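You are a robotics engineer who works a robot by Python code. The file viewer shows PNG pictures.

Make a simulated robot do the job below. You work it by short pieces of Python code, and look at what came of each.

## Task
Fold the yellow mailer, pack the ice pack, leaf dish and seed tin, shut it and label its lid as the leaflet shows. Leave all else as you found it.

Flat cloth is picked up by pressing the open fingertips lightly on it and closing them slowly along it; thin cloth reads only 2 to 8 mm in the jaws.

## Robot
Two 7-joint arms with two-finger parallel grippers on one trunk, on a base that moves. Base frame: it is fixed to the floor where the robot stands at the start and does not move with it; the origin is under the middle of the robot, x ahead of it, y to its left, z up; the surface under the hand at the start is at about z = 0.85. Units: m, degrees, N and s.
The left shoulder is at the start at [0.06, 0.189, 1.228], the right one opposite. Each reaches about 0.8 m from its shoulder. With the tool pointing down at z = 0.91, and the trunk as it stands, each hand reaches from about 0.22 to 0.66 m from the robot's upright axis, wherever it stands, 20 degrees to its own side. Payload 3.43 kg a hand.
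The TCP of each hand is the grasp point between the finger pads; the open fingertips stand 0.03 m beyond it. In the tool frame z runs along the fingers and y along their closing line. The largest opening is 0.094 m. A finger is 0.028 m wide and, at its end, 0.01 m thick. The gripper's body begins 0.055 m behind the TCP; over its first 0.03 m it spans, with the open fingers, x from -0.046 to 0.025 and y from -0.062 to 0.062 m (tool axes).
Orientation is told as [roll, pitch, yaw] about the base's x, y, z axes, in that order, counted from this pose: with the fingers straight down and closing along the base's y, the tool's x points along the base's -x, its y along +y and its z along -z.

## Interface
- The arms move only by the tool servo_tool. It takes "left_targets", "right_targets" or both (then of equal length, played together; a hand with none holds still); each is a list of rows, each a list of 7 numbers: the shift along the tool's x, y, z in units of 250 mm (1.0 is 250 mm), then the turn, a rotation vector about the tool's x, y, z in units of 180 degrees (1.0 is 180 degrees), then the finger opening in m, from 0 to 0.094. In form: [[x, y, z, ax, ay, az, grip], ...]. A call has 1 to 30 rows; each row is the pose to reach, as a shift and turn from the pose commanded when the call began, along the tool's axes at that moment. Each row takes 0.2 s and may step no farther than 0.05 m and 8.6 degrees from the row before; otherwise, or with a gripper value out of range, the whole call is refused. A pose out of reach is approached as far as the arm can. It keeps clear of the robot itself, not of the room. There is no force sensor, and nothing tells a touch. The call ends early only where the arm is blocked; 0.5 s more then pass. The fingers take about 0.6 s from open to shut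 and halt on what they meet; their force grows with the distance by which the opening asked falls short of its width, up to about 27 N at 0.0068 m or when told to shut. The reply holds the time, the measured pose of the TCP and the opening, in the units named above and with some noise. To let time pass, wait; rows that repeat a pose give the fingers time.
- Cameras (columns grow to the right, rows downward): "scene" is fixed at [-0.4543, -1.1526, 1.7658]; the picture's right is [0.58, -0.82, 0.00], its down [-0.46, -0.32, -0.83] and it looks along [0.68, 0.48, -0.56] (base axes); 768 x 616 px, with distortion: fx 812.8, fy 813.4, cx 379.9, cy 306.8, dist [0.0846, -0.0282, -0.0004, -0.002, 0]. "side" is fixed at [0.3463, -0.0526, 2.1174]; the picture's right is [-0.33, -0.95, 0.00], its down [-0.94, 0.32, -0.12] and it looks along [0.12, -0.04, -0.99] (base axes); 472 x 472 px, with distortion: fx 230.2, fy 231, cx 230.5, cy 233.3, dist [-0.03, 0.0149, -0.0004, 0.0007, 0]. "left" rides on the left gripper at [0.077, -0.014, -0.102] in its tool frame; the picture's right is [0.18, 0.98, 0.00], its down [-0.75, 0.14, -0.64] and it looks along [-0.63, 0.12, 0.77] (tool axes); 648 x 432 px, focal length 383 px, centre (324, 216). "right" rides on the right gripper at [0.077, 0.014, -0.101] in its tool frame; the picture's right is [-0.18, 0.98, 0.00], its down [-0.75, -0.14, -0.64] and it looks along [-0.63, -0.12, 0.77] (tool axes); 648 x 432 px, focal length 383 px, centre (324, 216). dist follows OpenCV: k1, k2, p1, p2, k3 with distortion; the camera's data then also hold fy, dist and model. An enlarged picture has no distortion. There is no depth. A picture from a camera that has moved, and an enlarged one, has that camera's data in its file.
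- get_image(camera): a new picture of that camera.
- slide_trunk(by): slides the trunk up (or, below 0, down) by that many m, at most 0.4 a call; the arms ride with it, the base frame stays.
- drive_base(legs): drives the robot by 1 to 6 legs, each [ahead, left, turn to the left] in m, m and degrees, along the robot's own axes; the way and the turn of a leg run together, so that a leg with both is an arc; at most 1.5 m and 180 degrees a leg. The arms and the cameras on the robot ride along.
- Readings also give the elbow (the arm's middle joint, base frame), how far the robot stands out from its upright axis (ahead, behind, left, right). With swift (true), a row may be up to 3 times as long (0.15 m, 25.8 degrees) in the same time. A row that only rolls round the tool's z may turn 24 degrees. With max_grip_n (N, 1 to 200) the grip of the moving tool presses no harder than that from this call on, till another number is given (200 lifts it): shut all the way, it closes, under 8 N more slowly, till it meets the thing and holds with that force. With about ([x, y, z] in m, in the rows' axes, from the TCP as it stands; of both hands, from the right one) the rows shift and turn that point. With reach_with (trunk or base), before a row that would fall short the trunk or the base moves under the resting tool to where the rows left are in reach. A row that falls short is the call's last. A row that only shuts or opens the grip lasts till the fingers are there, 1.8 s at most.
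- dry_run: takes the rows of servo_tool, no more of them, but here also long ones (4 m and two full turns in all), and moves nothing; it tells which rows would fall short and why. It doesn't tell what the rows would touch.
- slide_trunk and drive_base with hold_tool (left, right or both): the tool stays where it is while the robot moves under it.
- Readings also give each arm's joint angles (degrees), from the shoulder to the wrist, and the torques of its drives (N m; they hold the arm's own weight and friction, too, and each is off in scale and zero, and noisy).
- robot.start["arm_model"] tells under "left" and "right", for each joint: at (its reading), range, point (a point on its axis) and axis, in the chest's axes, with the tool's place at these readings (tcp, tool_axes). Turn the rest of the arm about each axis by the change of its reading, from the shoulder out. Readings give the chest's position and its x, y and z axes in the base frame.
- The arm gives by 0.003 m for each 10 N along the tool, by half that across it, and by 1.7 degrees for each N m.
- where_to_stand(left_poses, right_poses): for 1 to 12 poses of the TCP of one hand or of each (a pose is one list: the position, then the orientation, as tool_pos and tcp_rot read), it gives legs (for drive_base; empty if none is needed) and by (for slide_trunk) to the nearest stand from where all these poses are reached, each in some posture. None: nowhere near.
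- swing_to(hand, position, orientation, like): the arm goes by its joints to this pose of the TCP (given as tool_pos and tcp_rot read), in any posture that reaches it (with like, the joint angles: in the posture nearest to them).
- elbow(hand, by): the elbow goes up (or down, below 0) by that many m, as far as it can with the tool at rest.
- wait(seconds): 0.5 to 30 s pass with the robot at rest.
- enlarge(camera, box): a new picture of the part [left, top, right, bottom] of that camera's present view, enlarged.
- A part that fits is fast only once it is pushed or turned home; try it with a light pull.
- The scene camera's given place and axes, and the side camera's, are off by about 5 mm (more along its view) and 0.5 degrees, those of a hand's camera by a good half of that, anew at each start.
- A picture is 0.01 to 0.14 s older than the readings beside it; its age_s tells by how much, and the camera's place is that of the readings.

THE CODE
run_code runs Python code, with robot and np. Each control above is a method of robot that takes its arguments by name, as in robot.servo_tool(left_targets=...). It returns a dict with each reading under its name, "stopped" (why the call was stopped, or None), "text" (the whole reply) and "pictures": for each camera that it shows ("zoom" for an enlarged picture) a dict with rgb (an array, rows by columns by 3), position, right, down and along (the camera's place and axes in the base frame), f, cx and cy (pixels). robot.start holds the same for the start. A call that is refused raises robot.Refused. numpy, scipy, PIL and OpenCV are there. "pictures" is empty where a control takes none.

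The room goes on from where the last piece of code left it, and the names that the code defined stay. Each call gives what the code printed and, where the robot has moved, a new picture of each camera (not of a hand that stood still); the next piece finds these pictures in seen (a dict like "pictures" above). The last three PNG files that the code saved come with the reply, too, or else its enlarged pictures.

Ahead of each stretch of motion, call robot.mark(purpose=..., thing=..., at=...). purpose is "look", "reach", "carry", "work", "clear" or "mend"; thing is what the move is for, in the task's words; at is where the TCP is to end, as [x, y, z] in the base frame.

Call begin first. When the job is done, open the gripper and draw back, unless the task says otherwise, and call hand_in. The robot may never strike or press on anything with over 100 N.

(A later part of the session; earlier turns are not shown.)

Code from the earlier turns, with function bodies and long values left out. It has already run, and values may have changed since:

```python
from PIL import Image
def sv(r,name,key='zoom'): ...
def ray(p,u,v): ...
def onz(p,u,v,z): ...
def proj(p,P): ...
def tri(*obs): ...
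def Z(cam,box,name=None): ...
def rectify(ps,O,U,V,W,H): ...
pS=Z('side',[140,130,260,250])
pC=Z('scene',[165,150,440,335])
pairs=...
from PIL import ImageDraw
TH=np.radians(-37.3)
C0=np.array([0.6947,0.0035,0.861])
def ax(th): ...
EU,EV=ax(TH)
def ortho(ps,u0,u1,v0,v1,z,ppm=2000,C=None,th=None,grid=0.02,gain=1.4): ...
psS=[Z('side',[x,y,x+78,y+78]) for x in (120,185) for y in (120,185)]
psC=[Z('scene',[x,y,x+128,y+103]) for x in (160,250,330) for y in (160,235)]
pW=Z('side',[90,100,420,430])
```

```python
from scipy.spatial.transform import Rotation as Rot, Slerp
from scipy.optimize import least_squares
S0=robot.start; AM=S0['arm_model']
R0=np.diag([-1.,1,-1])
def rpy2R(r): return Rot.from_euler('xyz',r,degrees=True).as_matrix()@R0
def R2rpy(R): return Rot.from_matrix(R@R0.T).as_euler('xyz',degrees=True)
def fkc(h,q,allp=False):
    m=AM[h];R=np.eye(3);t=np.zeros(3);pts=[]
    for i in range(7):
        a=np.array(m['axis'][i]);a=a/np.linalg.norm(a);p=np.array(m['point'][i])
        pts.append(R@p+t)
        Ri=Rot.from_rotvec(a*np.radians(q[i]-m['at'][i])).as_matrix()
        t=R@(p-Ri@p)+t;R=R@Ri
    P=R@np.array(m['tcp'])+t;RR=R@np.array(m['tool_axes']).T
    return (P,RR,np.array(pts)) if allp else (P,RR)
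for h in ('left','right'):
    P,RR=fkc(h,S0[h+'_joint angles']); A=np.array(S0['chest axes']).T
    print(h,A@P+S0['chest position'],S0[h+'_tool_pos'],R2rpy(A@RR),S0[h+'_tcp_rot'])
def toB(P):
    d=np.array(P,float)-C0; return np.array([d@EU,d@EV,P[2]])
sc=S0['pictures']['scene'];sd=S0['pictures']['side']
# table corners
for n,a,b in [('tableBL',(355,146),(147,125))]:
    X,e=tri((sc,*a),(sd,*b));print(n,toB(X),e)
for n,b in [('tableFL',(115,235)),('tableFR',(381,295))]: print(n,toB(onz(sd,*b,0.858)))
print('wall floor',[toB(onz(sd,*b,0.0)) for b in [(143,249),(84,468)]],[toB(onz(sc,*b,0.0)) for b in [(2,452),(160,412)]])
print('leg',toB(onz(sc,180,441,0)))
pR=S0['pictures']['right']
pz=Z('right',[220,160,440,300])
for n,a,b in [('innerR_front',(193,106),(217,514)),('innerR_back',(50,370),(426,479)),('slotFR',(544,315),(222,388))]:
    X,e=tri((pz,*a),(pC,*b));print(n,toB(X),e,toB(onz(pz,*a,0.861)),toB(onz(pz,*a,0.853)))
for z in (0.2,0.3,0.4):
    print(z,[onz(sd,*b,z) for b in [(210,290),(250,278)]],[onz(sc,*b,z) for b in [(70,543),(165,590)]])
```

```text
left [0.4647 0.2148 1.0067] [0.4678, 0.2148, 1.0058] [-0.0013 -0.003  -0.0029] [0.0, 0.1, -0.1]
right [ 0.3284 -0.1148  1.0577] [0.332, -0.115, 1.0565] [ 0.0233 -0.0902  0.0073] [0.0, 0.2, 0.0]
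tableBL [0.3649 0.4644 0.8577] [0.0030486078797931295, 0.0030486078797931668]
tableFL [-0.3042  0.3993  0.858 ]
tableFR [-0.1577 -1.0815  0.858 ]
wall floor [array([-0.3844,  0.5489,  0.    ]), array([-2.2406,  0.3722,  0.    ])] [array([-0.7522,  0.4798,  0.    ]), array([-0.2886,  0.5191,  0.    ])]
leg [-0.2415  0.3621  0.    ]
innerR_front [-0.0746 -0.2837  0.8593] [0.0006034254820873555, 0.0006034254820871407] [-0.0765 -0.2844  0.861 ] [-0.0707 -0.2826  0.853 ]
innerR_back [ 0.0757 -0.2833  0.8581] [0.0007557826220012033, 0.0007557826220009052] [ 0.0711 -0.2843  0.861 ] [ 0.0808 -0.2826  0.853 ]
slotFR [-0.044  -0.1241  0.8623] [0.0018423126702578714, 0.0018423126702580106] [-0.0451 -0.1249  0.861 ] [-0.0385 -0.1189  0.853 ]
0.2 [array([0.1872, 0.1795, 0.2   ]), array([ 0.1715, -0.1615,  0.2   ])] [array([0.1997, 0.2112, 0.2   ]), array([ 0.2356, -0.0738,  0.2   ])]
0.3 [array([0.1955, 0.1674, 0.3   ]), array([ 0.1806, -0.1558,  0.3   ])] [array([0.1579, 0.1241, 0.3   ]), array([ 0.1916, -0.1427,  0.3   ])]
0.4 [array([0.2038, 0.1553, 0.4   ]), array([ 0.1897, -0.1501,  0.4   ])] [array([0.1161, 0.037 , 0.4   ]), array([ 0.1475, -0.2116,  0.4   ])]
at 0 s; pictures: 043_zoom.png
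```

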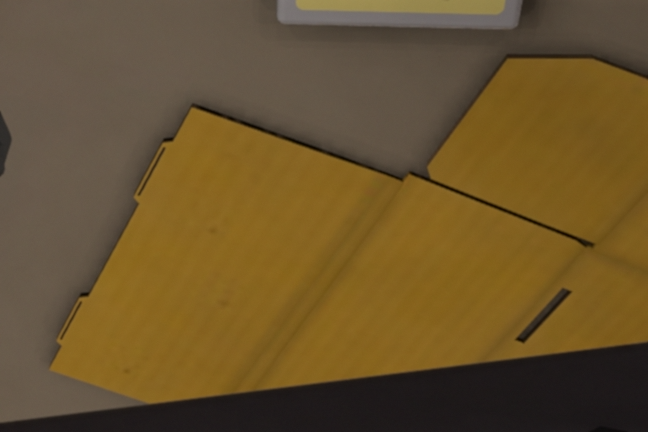

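```python
rs=[robot.get_image(camera='side') for i in range(8)]
print(rs[0].keys())
for k in ('left_tool_pos','left_tcp_rot','right_tool_pos','right_finger_gap','robot x, y, heading','chest position','left_joint torques','t'):
    if k in rs[0]:
        a=np.array([r[k] for r in rs]);print(k,a.mean(0),a.std(0))
def nrm(a): a=np.array(a,float); return a/np.linalg.norm(a)
def RZY(z,y):
    z=nrm(z);y=np.array(y,float);y=nrm(y-z*(y@z));return np.stack([np.cross(y,z),y,z],1)
def rot(a,deg): return Rot.from_rotvec(nrm(a)*np.radians(deg)).as_matrix()
X_,Y_,Z_=np.eye(3)
def ik(h,P,R,q0,w=0.002):
    lo,hi=np.array(AM[h]['range']).T
    def f(q):
        p,r=fkc(h,q);return np.r_[(p-P)*1000,Rot.from_matrix(r@R.T).as_rotvec()*200,(q-q0)*w]
    s=least_squares(f,np.clip(q0,lo+1.1,hi-1.1),bounds=(lo+1,hi-1),max_nfev=60)
    return s.x,np.linalg.norm(s.fun[:6])
def chk(h,poses,stand=(-0.44,0,0.371),q=None):
    q=np.array(S0[h+'_joint angles']) if q is None else q
    for n,P,R in poses:
        q,e=ik(h,np.array(P)-np.array(stand),R,q);print(h,n,np.round(q),round(e,1))
    return q
Ry=lambda d: rot(Z_,d)@R0
chk('right',[('front',(-0.128,-0.055,0.03),Ry(90)),('front2',(-0.02,-0.055,0.07),Ry(90)),('ear',(0.113,-0.17,0.03),Ry(0)),('ear45',(0.113,-0.17,0.05),rot(X_,40)@R0),('side',(0,-0.25,0.03),Ry(0))])
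chk('left',[('hold',(0,0.062,0.03),Ry(0)),('side',(0,0.25,0.03),Ry(0)),('dish',(-0.217,0.23,0.032),Ry(0)),('ice',(0.215,0.305,0.032),Ry(11))])
```

```text
dict_keys(['stopped', 'text', 'taken', 'pictures'])
right front [-28.  35.  42. 104. -39.  -0. -23.] 0.0
right front2 [-20.  44.  22.  97.   0.  18. -70.] 0.0
right ear [-2. 67. 10. 67. -0. 36.  2.] 0.0
right ear45 [ 12.  82. -12.  76.  50.  54. -49.] 7.9
right side [  9.  63.  -3. 108.  -0.  12.  -9.] 0.0
left hold [-18.  49.  27.  85.   0.  19.  18.] 0.0
left side [ 9. 47. 28. 89.  0. 16. -9.] 0.0
left dish [ 14.  30.  51. 121.   0. -22. -14.] 0.0
left ice [ 11.  95. -12.  37.  -0.  54.  -0.] 25.9
at 0 s; pictures: none, as the robot has not moved
```

```python
goal=C0[:2]-0.42*EU[:2]; th=TH
d=rot(Z_,-np.degrees(th)/2)[:2,:2]@(goal-np.array([-0.001,0.0]))/(np.sin(th/2)/(th/2))
print(goal,d)
robot.mark(purpose='reach',thing='yellow mailer',at=[float(x) for x in (C0+0.062*EV+[0,0,0.03])])
r=robot.drive_base(legs=[[float(d[0]),float(d[1]),float(np.degrees(th))]])
print(r['text']); last=r
```

```text
[0.3606 0.258 ] [0.2648 0.3665]
t: 3.2
left_tool_pos: [0.8528, 0.1542, 1.0055]
left_tcp_rot: [-0.1, 0.1, -37.2]
left_finger_gap: 0.094
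left_joint angles: [3.6, 32.9, 21.9, 93.8, 0.0, 31.5, -3.6]
left_joint torques: [-0.4, -15.26, -8.88, -3.82, -0.12, 0.04, -0.2]
left_elbow: [0.7112, 0.2519, 1.4256]
right_tool_pos: [0.5456, -0.0278, 1.0571]
right_tcp_rot: [-0.1, 0.1, -37.2]
right_finger_gap: 0.0942
right_joint angles: [-15.3, 9.4, 23.8, 123.9, 0.0, 22.9, 15.3]
right_joint torques: [0.35, -8.92, -7.32, -2.21, -0.24, -0.03, 0.1]
right_elbow: [0.4156, 0.024, 1.496]
trunk travel left (down, up): [-0.8, 0.19]
robot x, y, heading: [0.3523, 0.2643, -37.3]
stands out: [0.514, 0.251, 0.277, 0.269]
chest position: [0.354, 0.2647, 1.2268]
chest axes: [[0.7964, -0.6048, -0.002], [0.6048, 0.7964, -0.0006], [0.002, -0.0007, 1.0]]
at 3 s; pictures: scene, right, left, side
```

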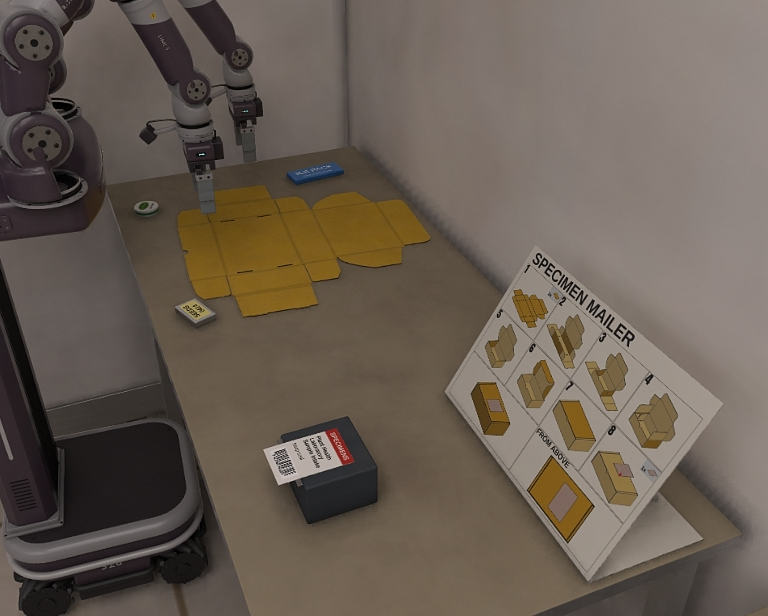

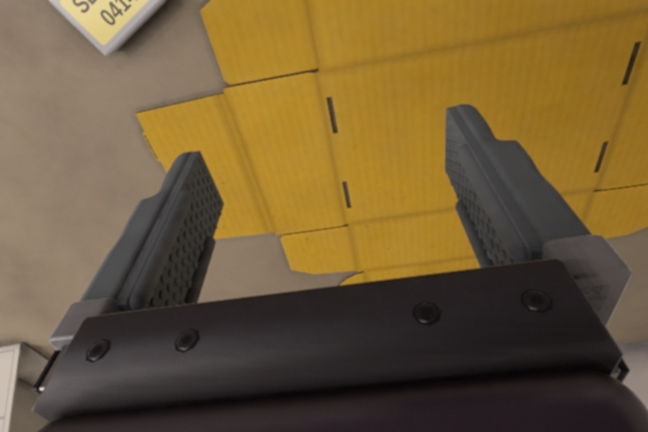

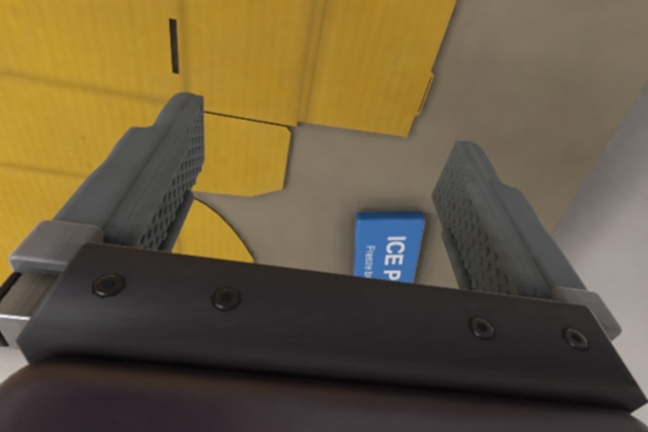

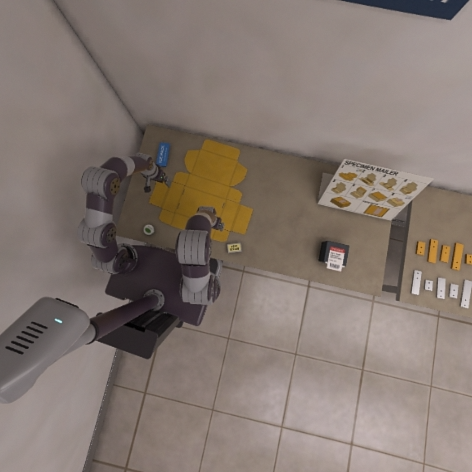

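```python
def finger_pts(gap):
    return np.array([[sx*0.014,sy*(gap/2+t),0.03] for sy in (-1,1) for t in (0,0.01) for sx in (-1,1)])
def mark_pts(p,P,col=(255,0,0),scale=1,im=None,gain=1.3):
    if im is None:
        im=Image.fromarray(np.clip(p['rgb']*float(gain),0,255).astype(np.uint8))
        if scale!=1: im=im.resize((im.width*scale,im.height*scale),Image.LANCZOS)
    d=ImageDraw.Draw(im)
    for x,y in (proj(p,P)+.5)*scale-.5:
        d.line([(x-5,y),(x+5,y)],fill=col);d.line([(x,y-5),(x,y+5)],fill=col)
    return im
def W(P):
    P=np.array(P,float); return np.array([C0[0],C0[1],ZT])+P[...,0:1]*EU+P[...,1:2]*EV+P[...,2:3]*Z_
ZT=0.856
feat=[(su*u,sv*0.119,0.0025) for su in (-1,1) for sv in (-1,1) for u in (0.0265,0.0595)]+[(su*0.0755,sv*0.2835,0.0025) for su in (-1,1) for sv in (-1,1)]+[(su*0.082,sv*0.202,0.0025) for su in (-1,1) for sv in (-1,1)]
for h,n in (('right','a.png'),('left','b.png')):
    p=seen[h]; P=np.array(last[h+'_tool_pos']);R=rpy2R(last[h+'_tcp_rot'])
    print(h,R.T@(p['position']-P),R.T@p['right'],R.T@p['down'],R.T@p['along'])
    im=mark_pts(p,P+finger_pts(0.094)@R.T,scale=2); mark_pts(p,W(feat),(0,0,255),2,im).save(n)
```

```text
right [ 0.0787  0.0163 -0.1007] [-0.1852  0.9827 -0.0013] [-0.7541 -0.143  -0.641 ] [-0.6301 -0.1178  0.7675]
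left [ 0.0778 -0.0158 -0.1019] [0.1842 0.9829 0.0009] [-0.7539  0.1418 -0.6416] [-0.6306  0.1175  0.7672]
at 3 s; pictures: a.png, b.png
```

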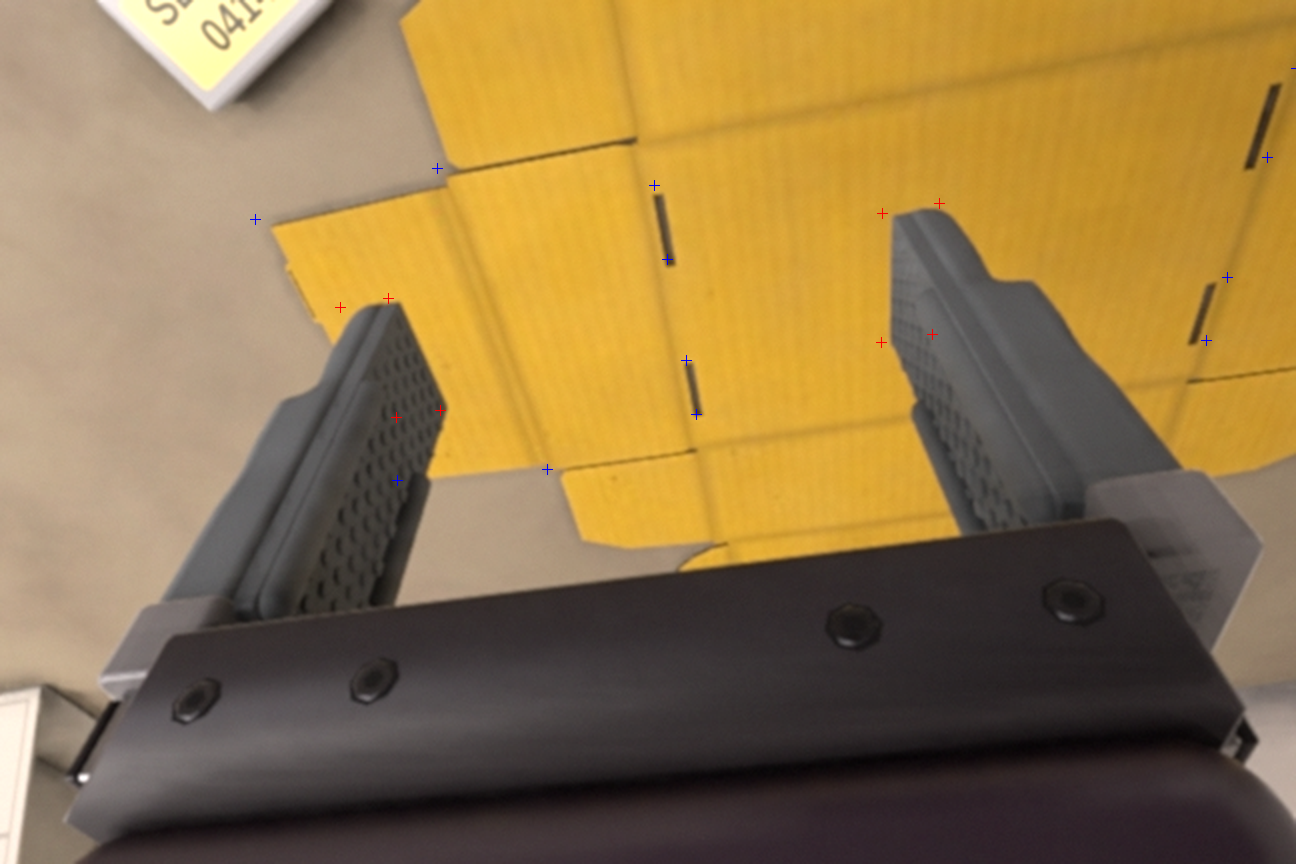

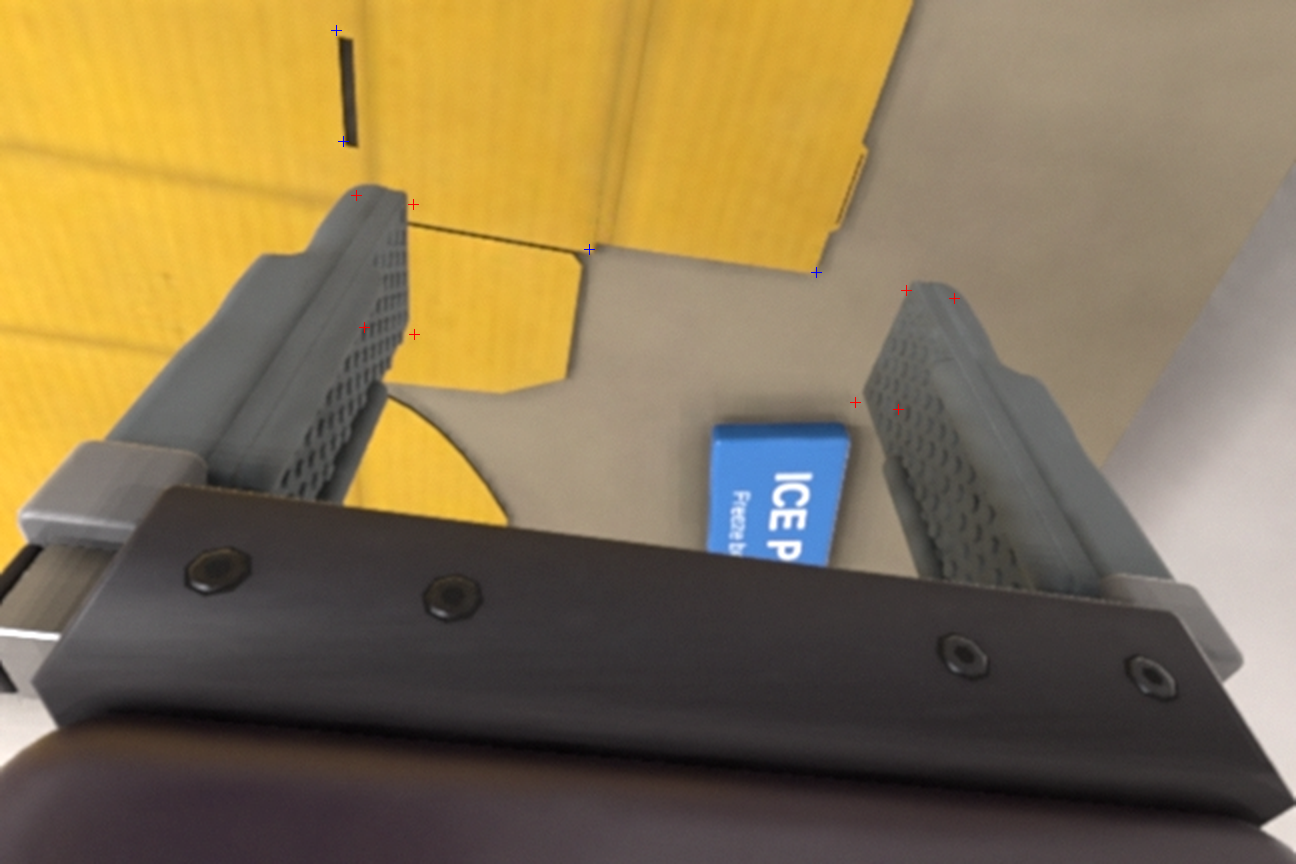

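```python
for h in ('left','right'):
    rs=[robot.get_image(camera=h) for i in range(8)]
    print(rs[0]['text'],rs[0]['taken'])
    a=np.array([np.r_[r['pictures'][h]['position'],r['pictures'][h]['along'],r['pictures'][h]['right']] for r in rs]);print(a)
r=robot.dry_run(left_targets=[[0,0,0.1,0,0,0,0.094]]);print(r)
```

```text
taken 
[[ 0.7815  0.1887  1.1076  0.5715 -0.2879 -0.7685  0.4475  0.8943 -0.0023]
 [ 0.7815  0.1887  1.1076  0.5715 -0.2879 -0.7685  0.4475  0.8943 -0.0023]
 [ 0.7815  0.1887  1.1076  0.5715 -0.2879 -0.7685  0.4475  0.8943 -0.0023]
 [ 0.7815  0.1887  1.1076  0.5715 -0.2879 -0.7685  0.4475  0.8943 -0.0023]
 [ 0.7815  0.1887  1.1076  0.5715 -0.2879 -0.7685  0.4475  0.8943 -0.0023]
 [ 0.7815  0.1887  1.1076  0.5715 -0.2879 -0.7685  0.4475  0.8943 -0.0023]
 [ 0.7815  0.1887  1.1076  0.5715 -0.2879 -0.7685  0.4475  0.8943 -0.0023]
 [ 0.7815  0.1887  1.1076  0.5715 -0.2879 -0.7685  0.4475  0.8943 -0.0023]]
taken 
[[ 0.493   0.0328  1.1579  0.4288 -0.475  -0.7684  0.7417  0.6708 -0.0007]
 [ 0.493   0.0328  1.1579  0.4288 -0.475  -0.7684  0.7417  0.6708 -0.0007]
 [ 0.493   0.0328  1.1579  0.4288 -0.475  -0.7684  0.7417  0.6708 -0.0007]
 [ 0.493   0.0328  1.1579  0.4288 -0.475  -0.7684  0.7417  0.6708 -0.0007]
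 [ 0.493   0.0328  1.1579  0.4288 -0.475  -0.7684  0.7417  0.6708 -0.0007]
 [ 0.493   0.0328  1.1579  0.4288 -0.475  -0.7684  0.7417  0.6708 -0.0007]
 [ 0.493   0.0328  1.1579  0.4288 -0.475  -0.7684  0.7417  0.6708 -0.0007]
 [ 0.493   0.0328  1.1579  0.4288 -0.475  -0.7684  0.7417  0.6708 -0.0007]]
{'stopped': None, 'text': 'every row is in reach', 'every row is in reach': '', 'pictures': {}}
at 3 s; pictures: scene, side
```

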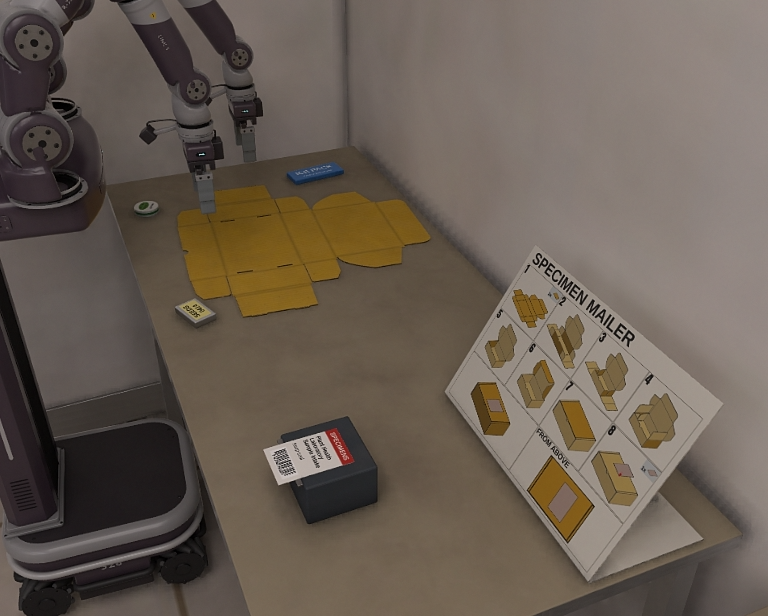

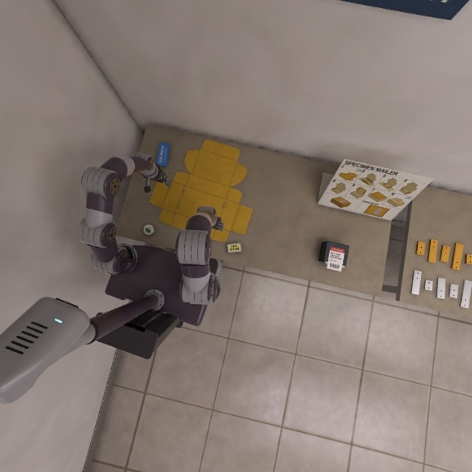

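```python
ZT=0.852
RB=np.stack([EU,EV,Z_],1)
def B(P): return RB.T@(np.array(P,float)-np.array([C0[0],C0[1],ZT]))
MOUNT={}
for h,s in (('left',-1),('right',1)):
    Rm=np.array([[-s*0.1845,0.9828,0],[-0.7541,-s*0.1415,-0.6413],[-0.6303,-s*0.1183,0.7673]]).T
    MOUNT[h]=(np.array([0.077,s*0.014,-0.1015]),Rot.from_matrix(Rm).as_matrix())
def campose(p):
    return np.array(p['position']),Rot.from_matrix(np.array([p['right'],p['down'],p['along']]).T).as_matrix()
def tool_from_cam(h,p):
    c,Rc=campose(p);R=Rc@MOUNT[h][1].T;return B(c-R@MOUNT[h][0]),RB.T@R
def meas(h,r=None):
    r=last if r is None else r
    return B(r[h+'_tool_pos']),RB.T@rpy2R(r[h+'_tcp_rot'])
def measfk(h,r=None):
    r=last if r is None else r
    P,R=fkc(h,r[h+'_joint angles']);A=np.array(r['chest axes']).T
    return B(A@P+r['chest position']),RB.T@A@R
for h in ('left','right'):
    for n,(P,R) in (('read',meas(h)),('fk',measfk(h)),('cam',tool_from_cam(h,seen[h]))): print(h,n,P*1000,R2rpy(R))
cmd={}
for h in ('left','right'):
    P=(meas(h)[0]+tool_from_cam(h,seen[h])[0])/2
    cmd[h]=(P,rot(Z_,0.1)@R0,0.094)
def ang(Ra,Rb): return np.degrees(Rot.from_matrix(Ra.T@Rb).magnitude())
def lerp(a,b,s):
    return (a[0]+(b[0]-a[0])*s, a[1]@Rot.from_rotvec(Rot.from_matrix(a[1].T@b[1]).as_rotvec()*s).as_matrix(), a[2]+(b[2]-a[2])*s)
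def dense(wps,blend=0.0,n=40):
    # polyline through waypoints, corners rounded by quadratic blends (fraction of the shorter leg)
    out=[wps[0]];cur=wps[0]
    for i in range(1,len(wps)):
        if i<len(wps)-1 and blend>0:
            la=np.linalg.norm(wps[i][0]-wps[i-1][0])+1e-9;lb=np.linalg.norm(wps[i+1][0]-wps[i][0])+1e-9
            a=lerp(wps[i],wps[i-1],min(0.5,blend/la));b=lerp(wps[i],wps[i+1],min(0.5,blend/lb))
            out+=[lerp(cur,a,s) for s in np.linspace(0,1,n)[1:]]
            out+=[lerp(lerp(a,wps[i],s),lerp(wps[i],b,s),s) for s in np.linspace(0,1,n//2)[1:]];cur=b
        else:
            out+=[lerp(cur,wps[i],s) for s in np.linspace(0,1,n)[1:]];cur=wps[i]
    return out
def timed(D,v=0.042,w=8.0,gv=0.025,N=None,ease=True):
    c=np.r_[0,np.cumsum([max(np.linalg.norm(b[0]-a[0])/v,ang(a[1],b[1])/w,abs(b[2]-a[2])/gv,1e-7) for a,b in zip(D,D[1:])])]
    n=max(1,int(np.ceil(c[-1]+(1.0 if ease else 0)))); n=n if N is None else max(n,N)
    wt=np.ones(n)
    if ease and n>=3: wt[0]=0.6;wt[-1]=0.4
    s=np.cumsum(wt)/wt.sum()*c[-1];out=[]
    for x in s:
        i=min(max(np.searchsorted(c,x),1),len(D)-1);out.append(lerp(D[i-1],D[i],min(1,(x-c[i-1])/(c[i]-c[i-1]))))
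    return out
def path(start,wps,blend=0.03,**k):
    if isinstance(start,str): start=cmd[start]
    return timed(dense([start]+[(np.array(p,float),R,g) for p,R,g in wps],blend),**k)
def rows(h,ps):
    P0,Q,_=cmd[h]
    return [[float(x) for x in np.r_[Q.T@(p-P0)/0.25,Rot.from_matrix(Q.T@R).as_rotvec()/np.pi,min(0.094,max(0,g))]] for p,R,g in ps]
def pad(L,R):
    n=max(len(L or []),len(R or []))
    f=lambda a: None if not a else list(a)+[a[-1]]*(n-len(a))
    return f(L),f(R),n
def dry(L=None,R=None):
    L,R,n=pad(L,R);idx=np.unique(np.round(np.linspace(0,n-1,min(n,30))).astype(int));k={}
    if L:k['left_targets']=rows('left',[L[i] for i in idx])
    if R:k['right_targets']=rows('right',[R[i] for i in idx])
    t=robot.dry_run(**k)['text'];print('dry',n,'rows:',t);return t=='every row is in reach'
LOG=[]
def report(hs=('left','right')):
    for h in hs:
        P,R=meas(h);print(h,'cmd',np.round(cmd[h][0]*1000,1),'err',np.round((P-cmd[h][0])*1000,1),'rot',np.round(np.degrees(Rot.from_matrix(R@cmd[h][1].T).as_rotvec()),1),'gap',last[h+'_finger_gap'],'q',last[h+'_joint angles'],'tq',last[h+'_joint torques'])
def go(L=None,R=None,quiet=False,**kw):
    global last
    L,R,n=pad(L,R);nc=int(np.ceil(n/30));cuts=np.round(np.linspace(0,n,nc+1)).astype(int)
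    for a,b in zip(cuts,cuts[1:]):
        k=dict(kw)
        if L:k['left_targets']=rows('left',L[a:b])
        if R:k['right_targets']=rows('right',R[a:b])
        last=robot.servo_tool(**k);LOG.append(last)
        if L:cmd['left']=L[b-1]
        if R:cmd['right']=R[b-1]
        extra=[l for l in last['text'].split('\n') if not l.startswith(('t:','left_','right_','trunk travel','robot x','stands out','chest'))]
        if extra: print('EXTRA',extra)
        if last['stopped']:
            print('STOPPED',last['stopped']);report();raise RuntimeError('stopped')
    if not quiet: print('t',last['t'],'chest',np.round(B(last['chest position'])*1000,1));report([h for h,x in (('left',L),('right',R)) if x])
def mk(purpose,thing,P): robot.mark(purpose=purpose,thing=thing,at=[float(x) for x in W(P)])
def tcp_for(pt,R,loc): return np.array(pt,float)-R@np.array(loc,float)
RF=rot(Y_,-2)@Ry(90); print(RF)
Lp=path('left',[((0.01,0.072,0.03+0.025),R0,0.08)],N=13)
Rp=path('right',[(tcp_for((-0.165,-0.052,0.025),RF,(0,0.047,0.03)),RF,0.094)])
dry(Lp,Rp)
```

```text
left read [ 34.4419 215.6846 153.5   ] [-0.1  0.1  0.1]
left fk [ 33.6997 215.9021 153.5707] [-0.0262  0.1202  0.0834]
left cam [ 33.6621 213.7763 153.962 ] [-0.1468  0.0763  0.0857]
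right read [ -99.6377 -115.2512  205.1   ] [-0.1  0.1  0.1]
right fk [-102.0088 -113.829   204.8499] [-0.0217  0.0296  0.0936]
right cam [-101.3817 -112.8826  204.2591] [-0.0215  0.1089  0.0566]
[[-0.     -0.9994  0.0349]
 [-1.      0.      0.    ]
 [-0.     -0.0349 -0.9994]]
dry 13 rows: every row is in reach
at 3 s; pictures: scene, side
```

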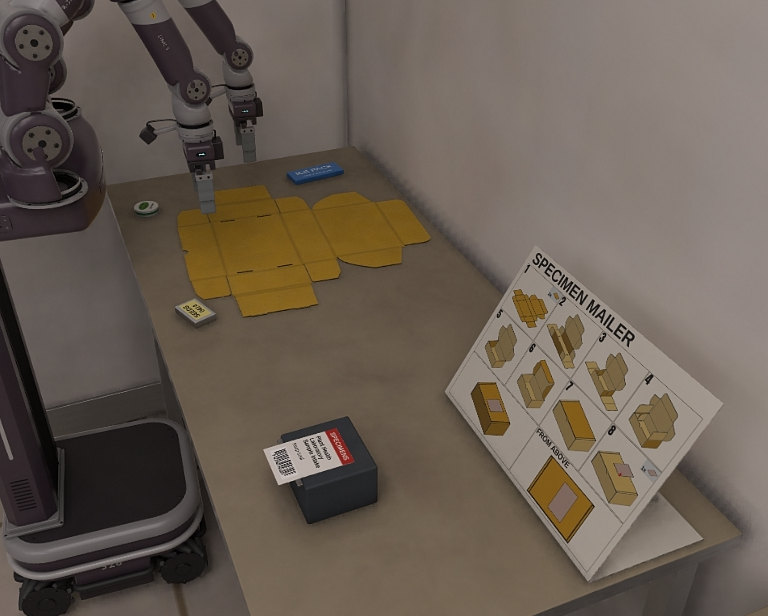

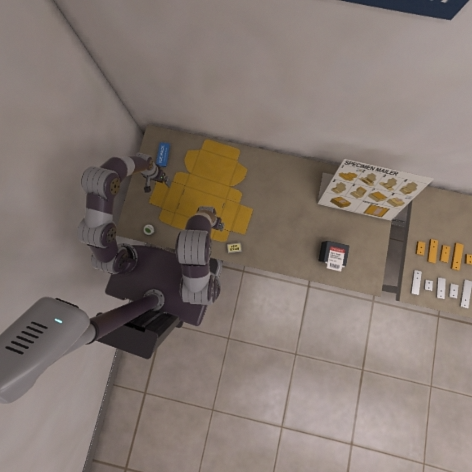

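```python
hist=[{k:seen[k] for k in seen}]
hist[0]['left']=robot.get_image(camera='left')['pictures']['left'];hist[0]['right']=robot.get_image(camera='right')['pictures']['right']
mk('reach','yellow mailer (front wall)',Rp[-1][0])
go(Lp,Rp)
```

```text
EXTRA ["left joints allow a turn about the tool's z of: [190.0, -150.0]", "right joints allow a turn about the tool's z of: [230.0, -270.0]"]
t 7.1 chest [-429.3    0.5  375.3]
left cmd [10. 72. 55.] err [-2.2 -0.9  1.6] rot [ 0.3  0.4 -0.2] gap 0.0798 q [-17.5, 44.8, 27.2, 88.4, -0.6, 19.9, 17.9] tq [-0.02, -14.84, -8.47, -3.34, -0.12, 0.14, -0.22]
right cmd [-119.1  -52.    56.6] err [-2.4 -1.1  1.7] rot [-0.1  0.2  0.1] gap 0.0942 q [-29.0, 24.4, 49.4, 103.0, -30.0, 1.8, -31.0] tq [0.35, -9.84, -7.47, -0.45, -0.19, 0.03, 0.01]
at 7 s; pictures: scene, right, left, side
```

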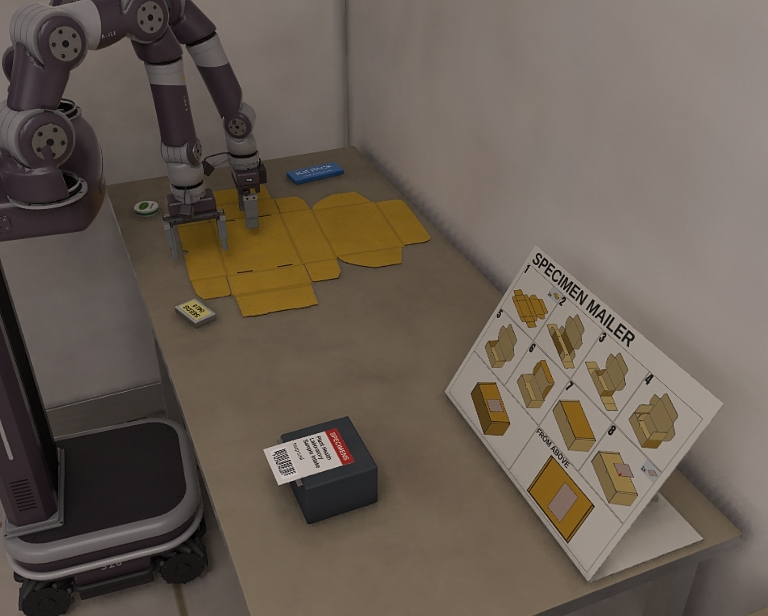

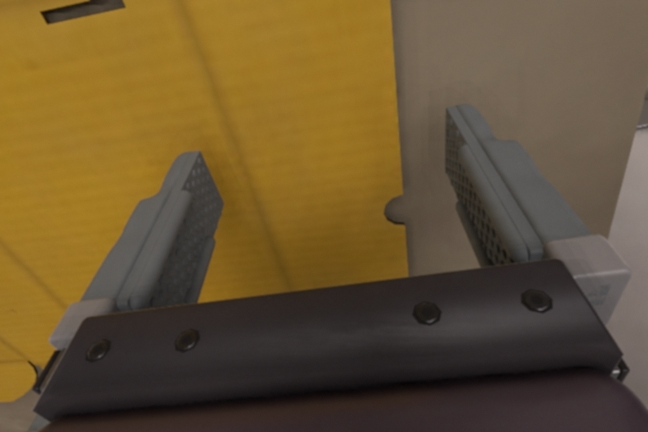

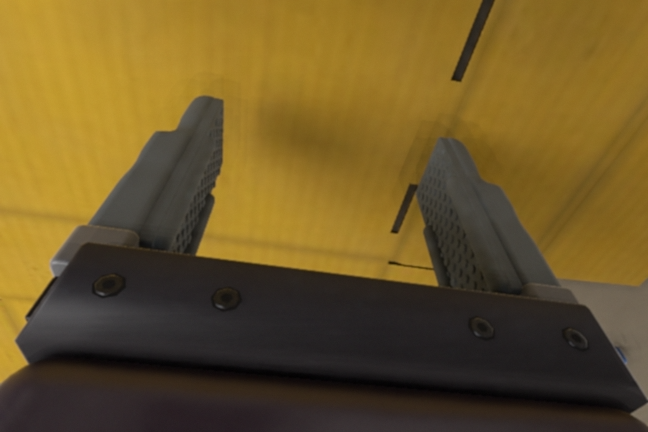

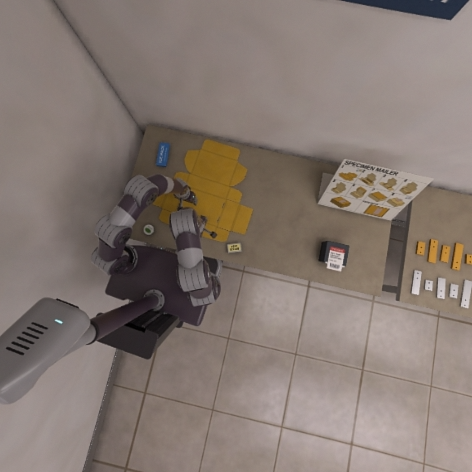

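```python
hist.append({k:seen[k] for k in seen})
def sheet(ps,name,cols=2,gain=1.5,pts=None):
    ims=[]
    for i,p in enumerate(ps):
        im=Image.fromarray(np.clip(p['rgb']*float(gain),0,255).astype(np.uint8))
        if pts is not None and pts[i] is not None: mark_pts(p,pts[i],im=im)
        ims.append(im)
    w=max(i.width for i in ims);h=max(i.height for i in ims);S=Image.new('RGB',(w*cols,h*int(np.ceil(len(ims)/cols))))
    for i,im in enumerate(ims):S.paste(im,((i%cols)*w,(i//cols)*h))
    S.save(name)
zr=[Z('right',b) for b in ([120,130,270,230],[360,90,570,230],[20,0,170,100])]+[Z('left',b) for b in ([130,85,295,195],)]
zl=[Z('left',b) for b in ([350,125,545,255],[410,0,560,100])]
sheet(zr,'a.png');sheet(zl,'b.png')
zs=Z('scene',[160,185,288,288]);sheet([zs],'c.png',1,1.8)
for h in ('left','right'):
    for n,(P,R) in (('read',meas(h)),('fk',measfk(h)),('cam',tool_from_cam(h,seen[h]))): print(h,n,P*1000,R2rpy(R))
```

```text
left read [ 7.8266 71.0808 56.6   ] [ 0.3  0.4 -0.2]
left fk [ 6.5602 71.3052 56.2754] [ 0.2987  0.2166 -0.0806]
left cam [ 7.2939 69.0241 56.2194] [ 0.2499  0.1809 -0.1934]
right read [-121.485   -53.0734   58.3   ] [-1.8  0.1 90.1]
right fk [-121.7106  -53.6892   58.2223] [-1.8703 -0.0216 90.0699]
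right cam [-121.3854  -53.2584   57.7901] [-1.7639 -0.0825 89.9986]
at 7 s; pictures: a.png, b.png, c.png
```

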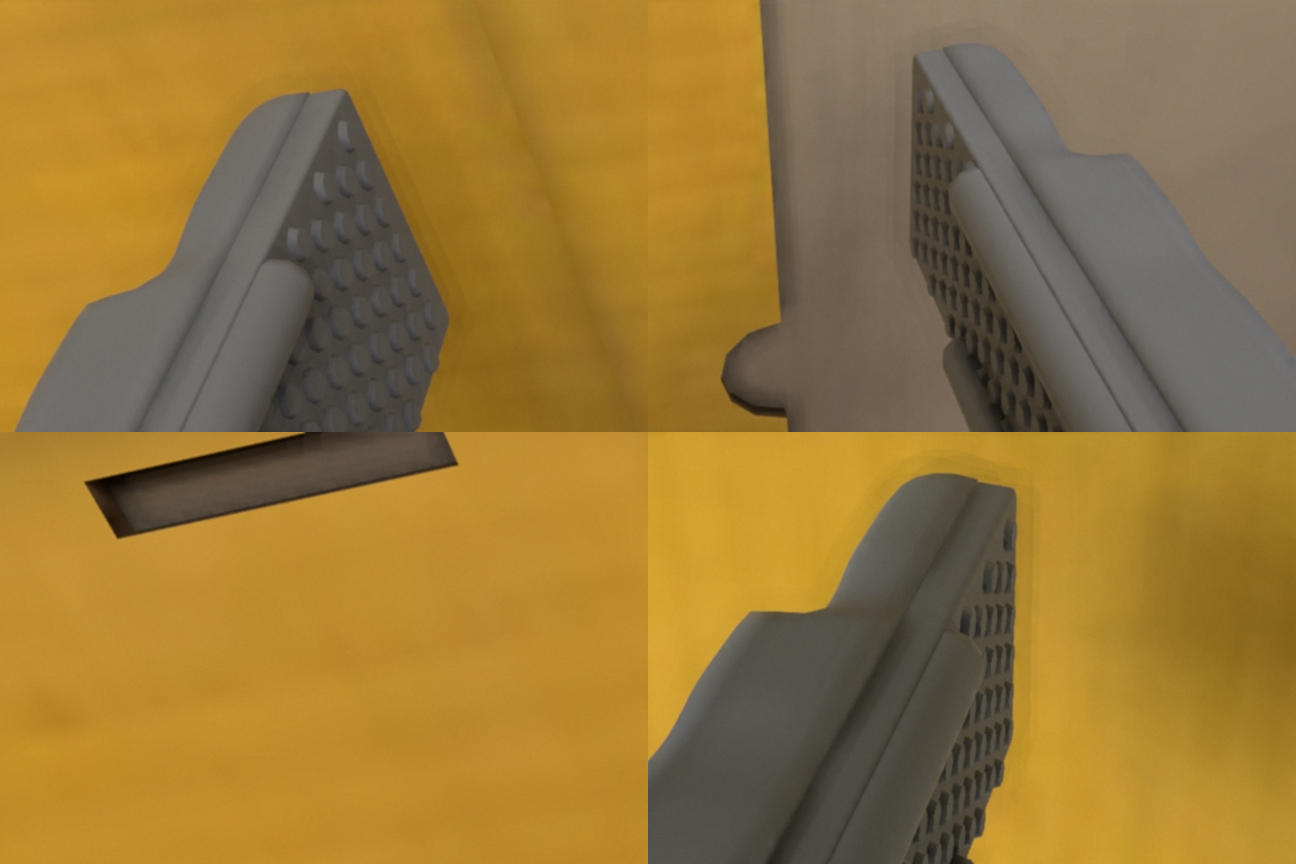

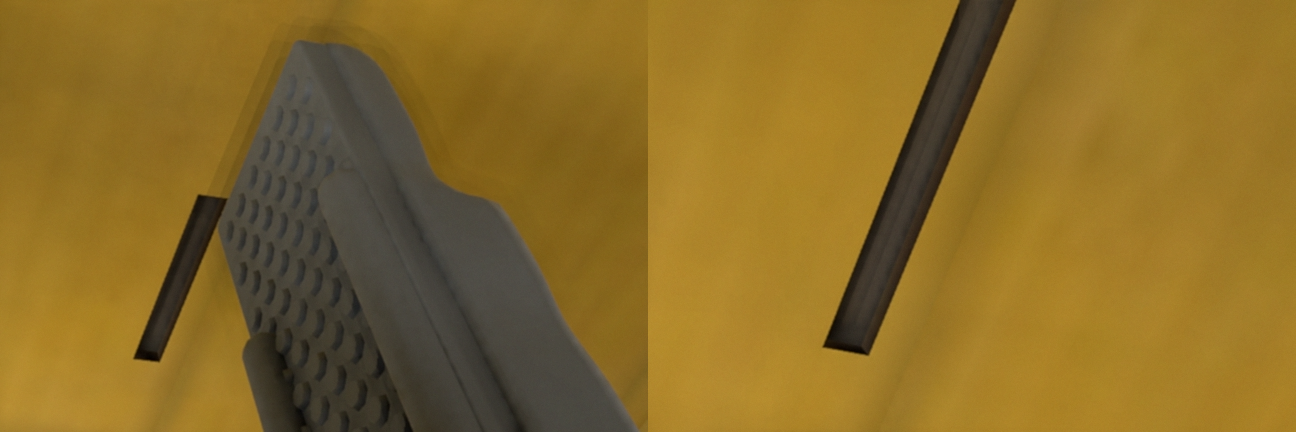

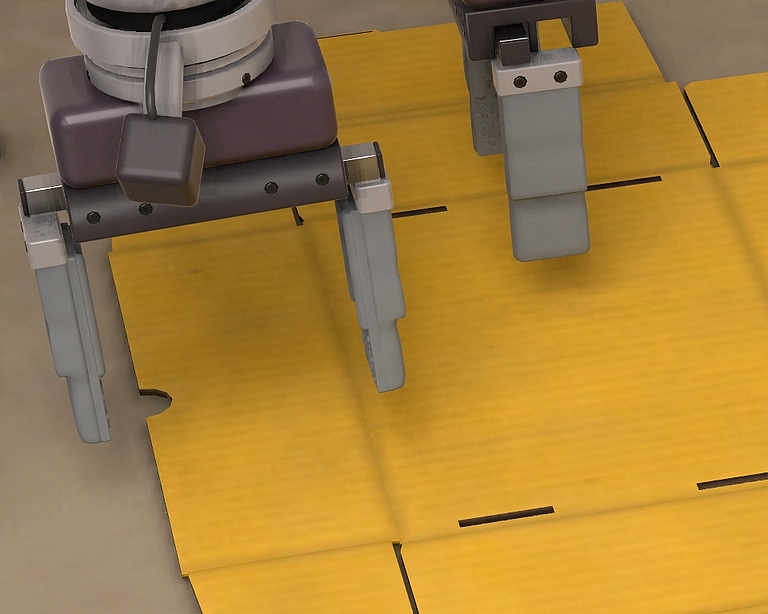

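```python
OBS=[]  # (cam, group, picture, pixel, kind, point, sigma_px)
def ob(cam,grp,p,px,kind,pt,sig): OBS.append((cam,grp,p,np.array(px,float),kind,np.array(pt,float)/1000,sig))
h2=lambda a:((a[0]+.5)/2-.5,(a[1]+.5)/2-.5)
flat={'slotBL':(43,118.75),'slotFL':(-43,118.75),'slotBR':(43,-118.75),'slotFR':(-43,-118.75),'innerR_back':(75.3,-283.3),'innerR_front':(-75.3,-283.3),'innerL_back':(75.3,283.3),'innerL_front':(-75.3,283.3),'dustR':(285.3,-181.6),'dustL':(285.3,181.6),'tuckR':(316,-114.5)}
for k,(a,b) in pairs.items():
    ob('side',None,pS,h2(a),'blank',flat[k],0.5);ob('scene',None,pC,b,'blank',flat[k],1.0)
for px,pt in [((658.5,195),(-59.7,-118.75)),((670.5,265),(-26.3,-118.75)),((689,362),(26.3,-118.75)),((699,414),(59.7,-118.75)),((1275,84),(-59.7,118.75)),((1250,168),(-26.3,118.75)),((1211,283),(26.3,118.75)),((1194,344),(59.7,118.75)),((273,227),(-75.3,-283.3))]: ob('right','r0',hist[0]['right'],h2(px),'blank',pt,0.6)
for px,pt in [((346,38),(26.3,118.75)),((351,146),(59.7,118.75)),((817,273),(75.3,283.3)),((567,378),(139.7,199))]: ob('left','l0',hist[0]['left'],h2(px),'blank',pt,0.8)
for p,px,pt in [(zr[1],(132,322),(-158.3,-10)),(zr[1],(140,416),(-158.3,10)),(zr[2],(84,50),(-26.3,-121.1)),(zr[2],(118,107),(-26.3,-116.4)),(zr[2],(458,33),(-59.7,-116.4))]: ob('right','r1',p,px,'blank',pt,3)
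for p,px,pt in [(zl[0],(198,195),(26.3,116.4)),(zl[0],(133,359),(59.7,116.4)),(zl[0],(160,361),(59.7,121.1)),(zl[1],(174,348),(-26.3,116.4)),(zl[1],(221,356),(-26.3,121.1))]: ob('left','l1',p,px,'blank',pt,2.5)
for p,px,pt in [(zr[0],(347,89),(14,-47.1,30)),(zr[0],(449,321),(-14,-47.1,30)),(zr[1],(266,55),(14,47.1,30)),(zr[1],(263,252),(-14,47.1,30))]: ob('right','r1',p,px,'r1',pt,3)
for p,px,pt in [(zr[3],(367,56),(14,-39.9,30)),(zr[3],(365,313),(-14,-39.9,30)),(zl[0],(296,40),(14,39.9,30)),(zl[0],(218,228),(-14,39.9,30))]: ob('left','l1',p,px,'l1',pt,3)
ob('scene',None,zs,(110,440),'r1',(14,47.1,30),2);ob('scene',None,zs,(377,392),'r1',(14,-47.1,30),2);ob('scene',None,zs,(552,259),'l1',(0,-49.2,29.3),2);ob('scene',None,zs,(506,516.5),'blank',(-43,-118.75),1)
GR={'r0':('right',hist[0]['right']),'l0':('left',hist[0]['left']),'r1':('right',hist[1]['right']),'l1':('left',hist[1]['left'])}
cams=['scene','side','left','right']
def corr(p,c):
    # c: shift and turn in the camera's own axes
    o,Rc=campose(p);Rn=Rc@Rot.from_rotvec(c[3:]).as_matrix();q=dict(p);q['position']=o+Rc@c[:3];q['right'],q['down'],q['along']=Rn.T;return q
def unpack(x):
    return x[:5],{c:x[5+6*i:11+6*i] for i,c in enumerate(cams)},{g:x[29+3*i:32+3*i] for i,g in enumerate(GR)},x[41:43]
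def resid(x,show=False):
    b,cc,gg,fx=unpack(x);out=[]
    for cam,grp,p,px,kind,pt,sig in OBS:
        q=corr(p,cc[cam])
        if grp: q['position']=q['position']+gg[grp]
        if kind=='blank': P=W(np.r_[rot(Z_,np.degrees(b[2]))[:2,:2]@pt*(1+b[4])+b[:2],0.0025+b[3]])
        else:
            T,R=tool_from_cam(*GR[kind]);pt=pt+[np.sign(pt[0])*fx[0],np.sign(pt[1])*fx[1],0];P=W(T+R@pt)+gg[kind]
        e=(proj(q,P)[0]-px)/sig;out+=list(e)
        if show and np.abs(e).max()>1.5: print(cam,grp,kind,pt,e)
    for c in cams: out+=list(cc[c]/(np.array([.005,.005,.01,.006,.006,.006]) if c in('scene','side') else np.array([.002,.002,.003,.004,.004,.004])))
    for g in GR: out+=list(gg[g]/0.0007)
    out+=list(fx/0.0005)
    return np.array(out)
s=least_squares(resid,np.zeros(43),x_scale=0.001);b,CC,gg,fx=unpack(s.x);resid(s.x,True)
cov=np.linalg.inv(s.jac.T@s.jac)
print('blank',b*1000,np.sqrt(np.diag(cov))[:5]*1000,'cost',s.cost,len(s.fun));print({k:v*1000 for k,v in CC.items()});print({k:v*1000 for k,v in gg.items()},fx*1000)
```

```text
side None blank [ 0.316  -0.1145] [1.0343 1.7894]
blank [ 5.1796  0.0502 -1.8146 -1.6876 -1.1777] [0.4763 0.4444 1.5868 0.6658 2.2646] cost 30.08266866891496 152
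{'scene': array([-1.6305, -1.1469,  7.7131, -3.5288,  3.2604, -1.2647]), 'side': array([ 0.8974, -3.509 , 12.364 ,  0.8252,  0.5273, -2.0955]), 'left': array([-1.8181,  0.8986,  1.5484, -1.3375, -1.4378,  2.0726]), 'right': array([ 0.2352, -2.554 , -3.2612, -3.402 , -1.1773,  0.6294])}
{'r0': array([ 0.4189, -0.7541,  0.7827]), 'l0': array([ 0.2352, -0.2301, -0.532 ]), 'r1': array([-0.3658, -0.2538,  0.1399]), 'l1': array([-0.3716,  1.228 , -0.3365])} [-0.201   0.4964]
at 7 s; pictures: none, as the robot has not moved
```

```python
def set_frame(du=0,dv=0,dth=0,zt=None):
    global C0,TH,EU,EV,RB,ZT
    w={h:(W(c[0]),RB@c[1],c[2]) for h,c in cmd.items()}
    C0=C0+du*EU+dv*EV;TH=TH+np.radians(dth);EU,EV=ax(TH);RB=np.stack([EU,EV,Z_],1)
    if zt is not None: ZT=zt
    for h,c in w.items(): cmd[h]=(B(c[0]),RB.T@c[1],c[2])
set_frame(0.0052,0.0,-0.1,0.850)
def ZC(cam,box): return corr(Z(cam,box),CC[cam])
def pic(cam): return corr(robot.get_image(camera=cam)['pictures'][cam],CC[cam])
def actual(h):
    return (tool_from_cam(h,robot.get_image(camera=h)['pictures'][h])[0]+meas(h)[0]+measfk(h)[0])/3
def sync(*hs):
    for h in hs:
        P=actual(h);print('sync',h,np.round((P-cmd[h][0])*1000,1));cmd[h]=(P,cmd[h][1],cmd[h][2])
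sync('left','right')
Lp=path('left',[((0.010,0.072,0.0285),R0,0.08)],v=0.012)
Rp=path('right',[(tcp_for((-0.162,-0.052,-0.0003),RF,(0,0.047,0.03)),RF,0.094)],v=0.012)
mk('reach','yellow mailer (hold floor, touch front wall edge)',Rp[-1][0])
go(Lp,Rp)
for h in ('left','right'): print(h,tool_from_cam(h,robot.get_image(camera=h)['pictures'][h])[0]*1000,measfk(h)[0]*1000)
sheet([ZC('right',[360,90,570,230]),ZC('scene',[160,215,240,279])],'a.png')
```

```text
sync left [-2.8 -1.5  1.4]
sync right [-2.4 -1.3  1.5]
EXTRA ["left joints allow a turn about the tool's z of: [180.0, -150.0]", "right joints allow a turn about the tool's z of: [230.0, -270.0]"]
t 8.8 chest [-437.7   -0.9  378.2]
left cmd [10.  72.  28.5] err [0.8 1.8 4.7] rot [ 0.1  0.1 -0.3] gap 0.0794 q [-16.6, 50.0, 26.9, 84.0, 0.1, 19.3, 16.1] tq [1.08, -10.18, -5.75, -3.11, -0.35, -0.74, -0.26]
right cmd [-116.1  -52.    31.3] err [-0.9  0.5  0.6] rot [-0.   0.3  0.1] gap 0.0942 q [-28.4, 29.7, 51.8, 95.7, -30.7, 1.6, -30.9] tq [0.96, -11.85, -6.85, -1.43, -0.18, -0.28, 0.06]
left [ 7.7858 71.6962 33.0185] [ 8.6604 73.5399 34.5594]
right [-119.0795  -51.7492   31.4217] [-118.9182  -51.6971   32.8784]
at 9 s; pictures: scene, right, left, side, a.png
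```

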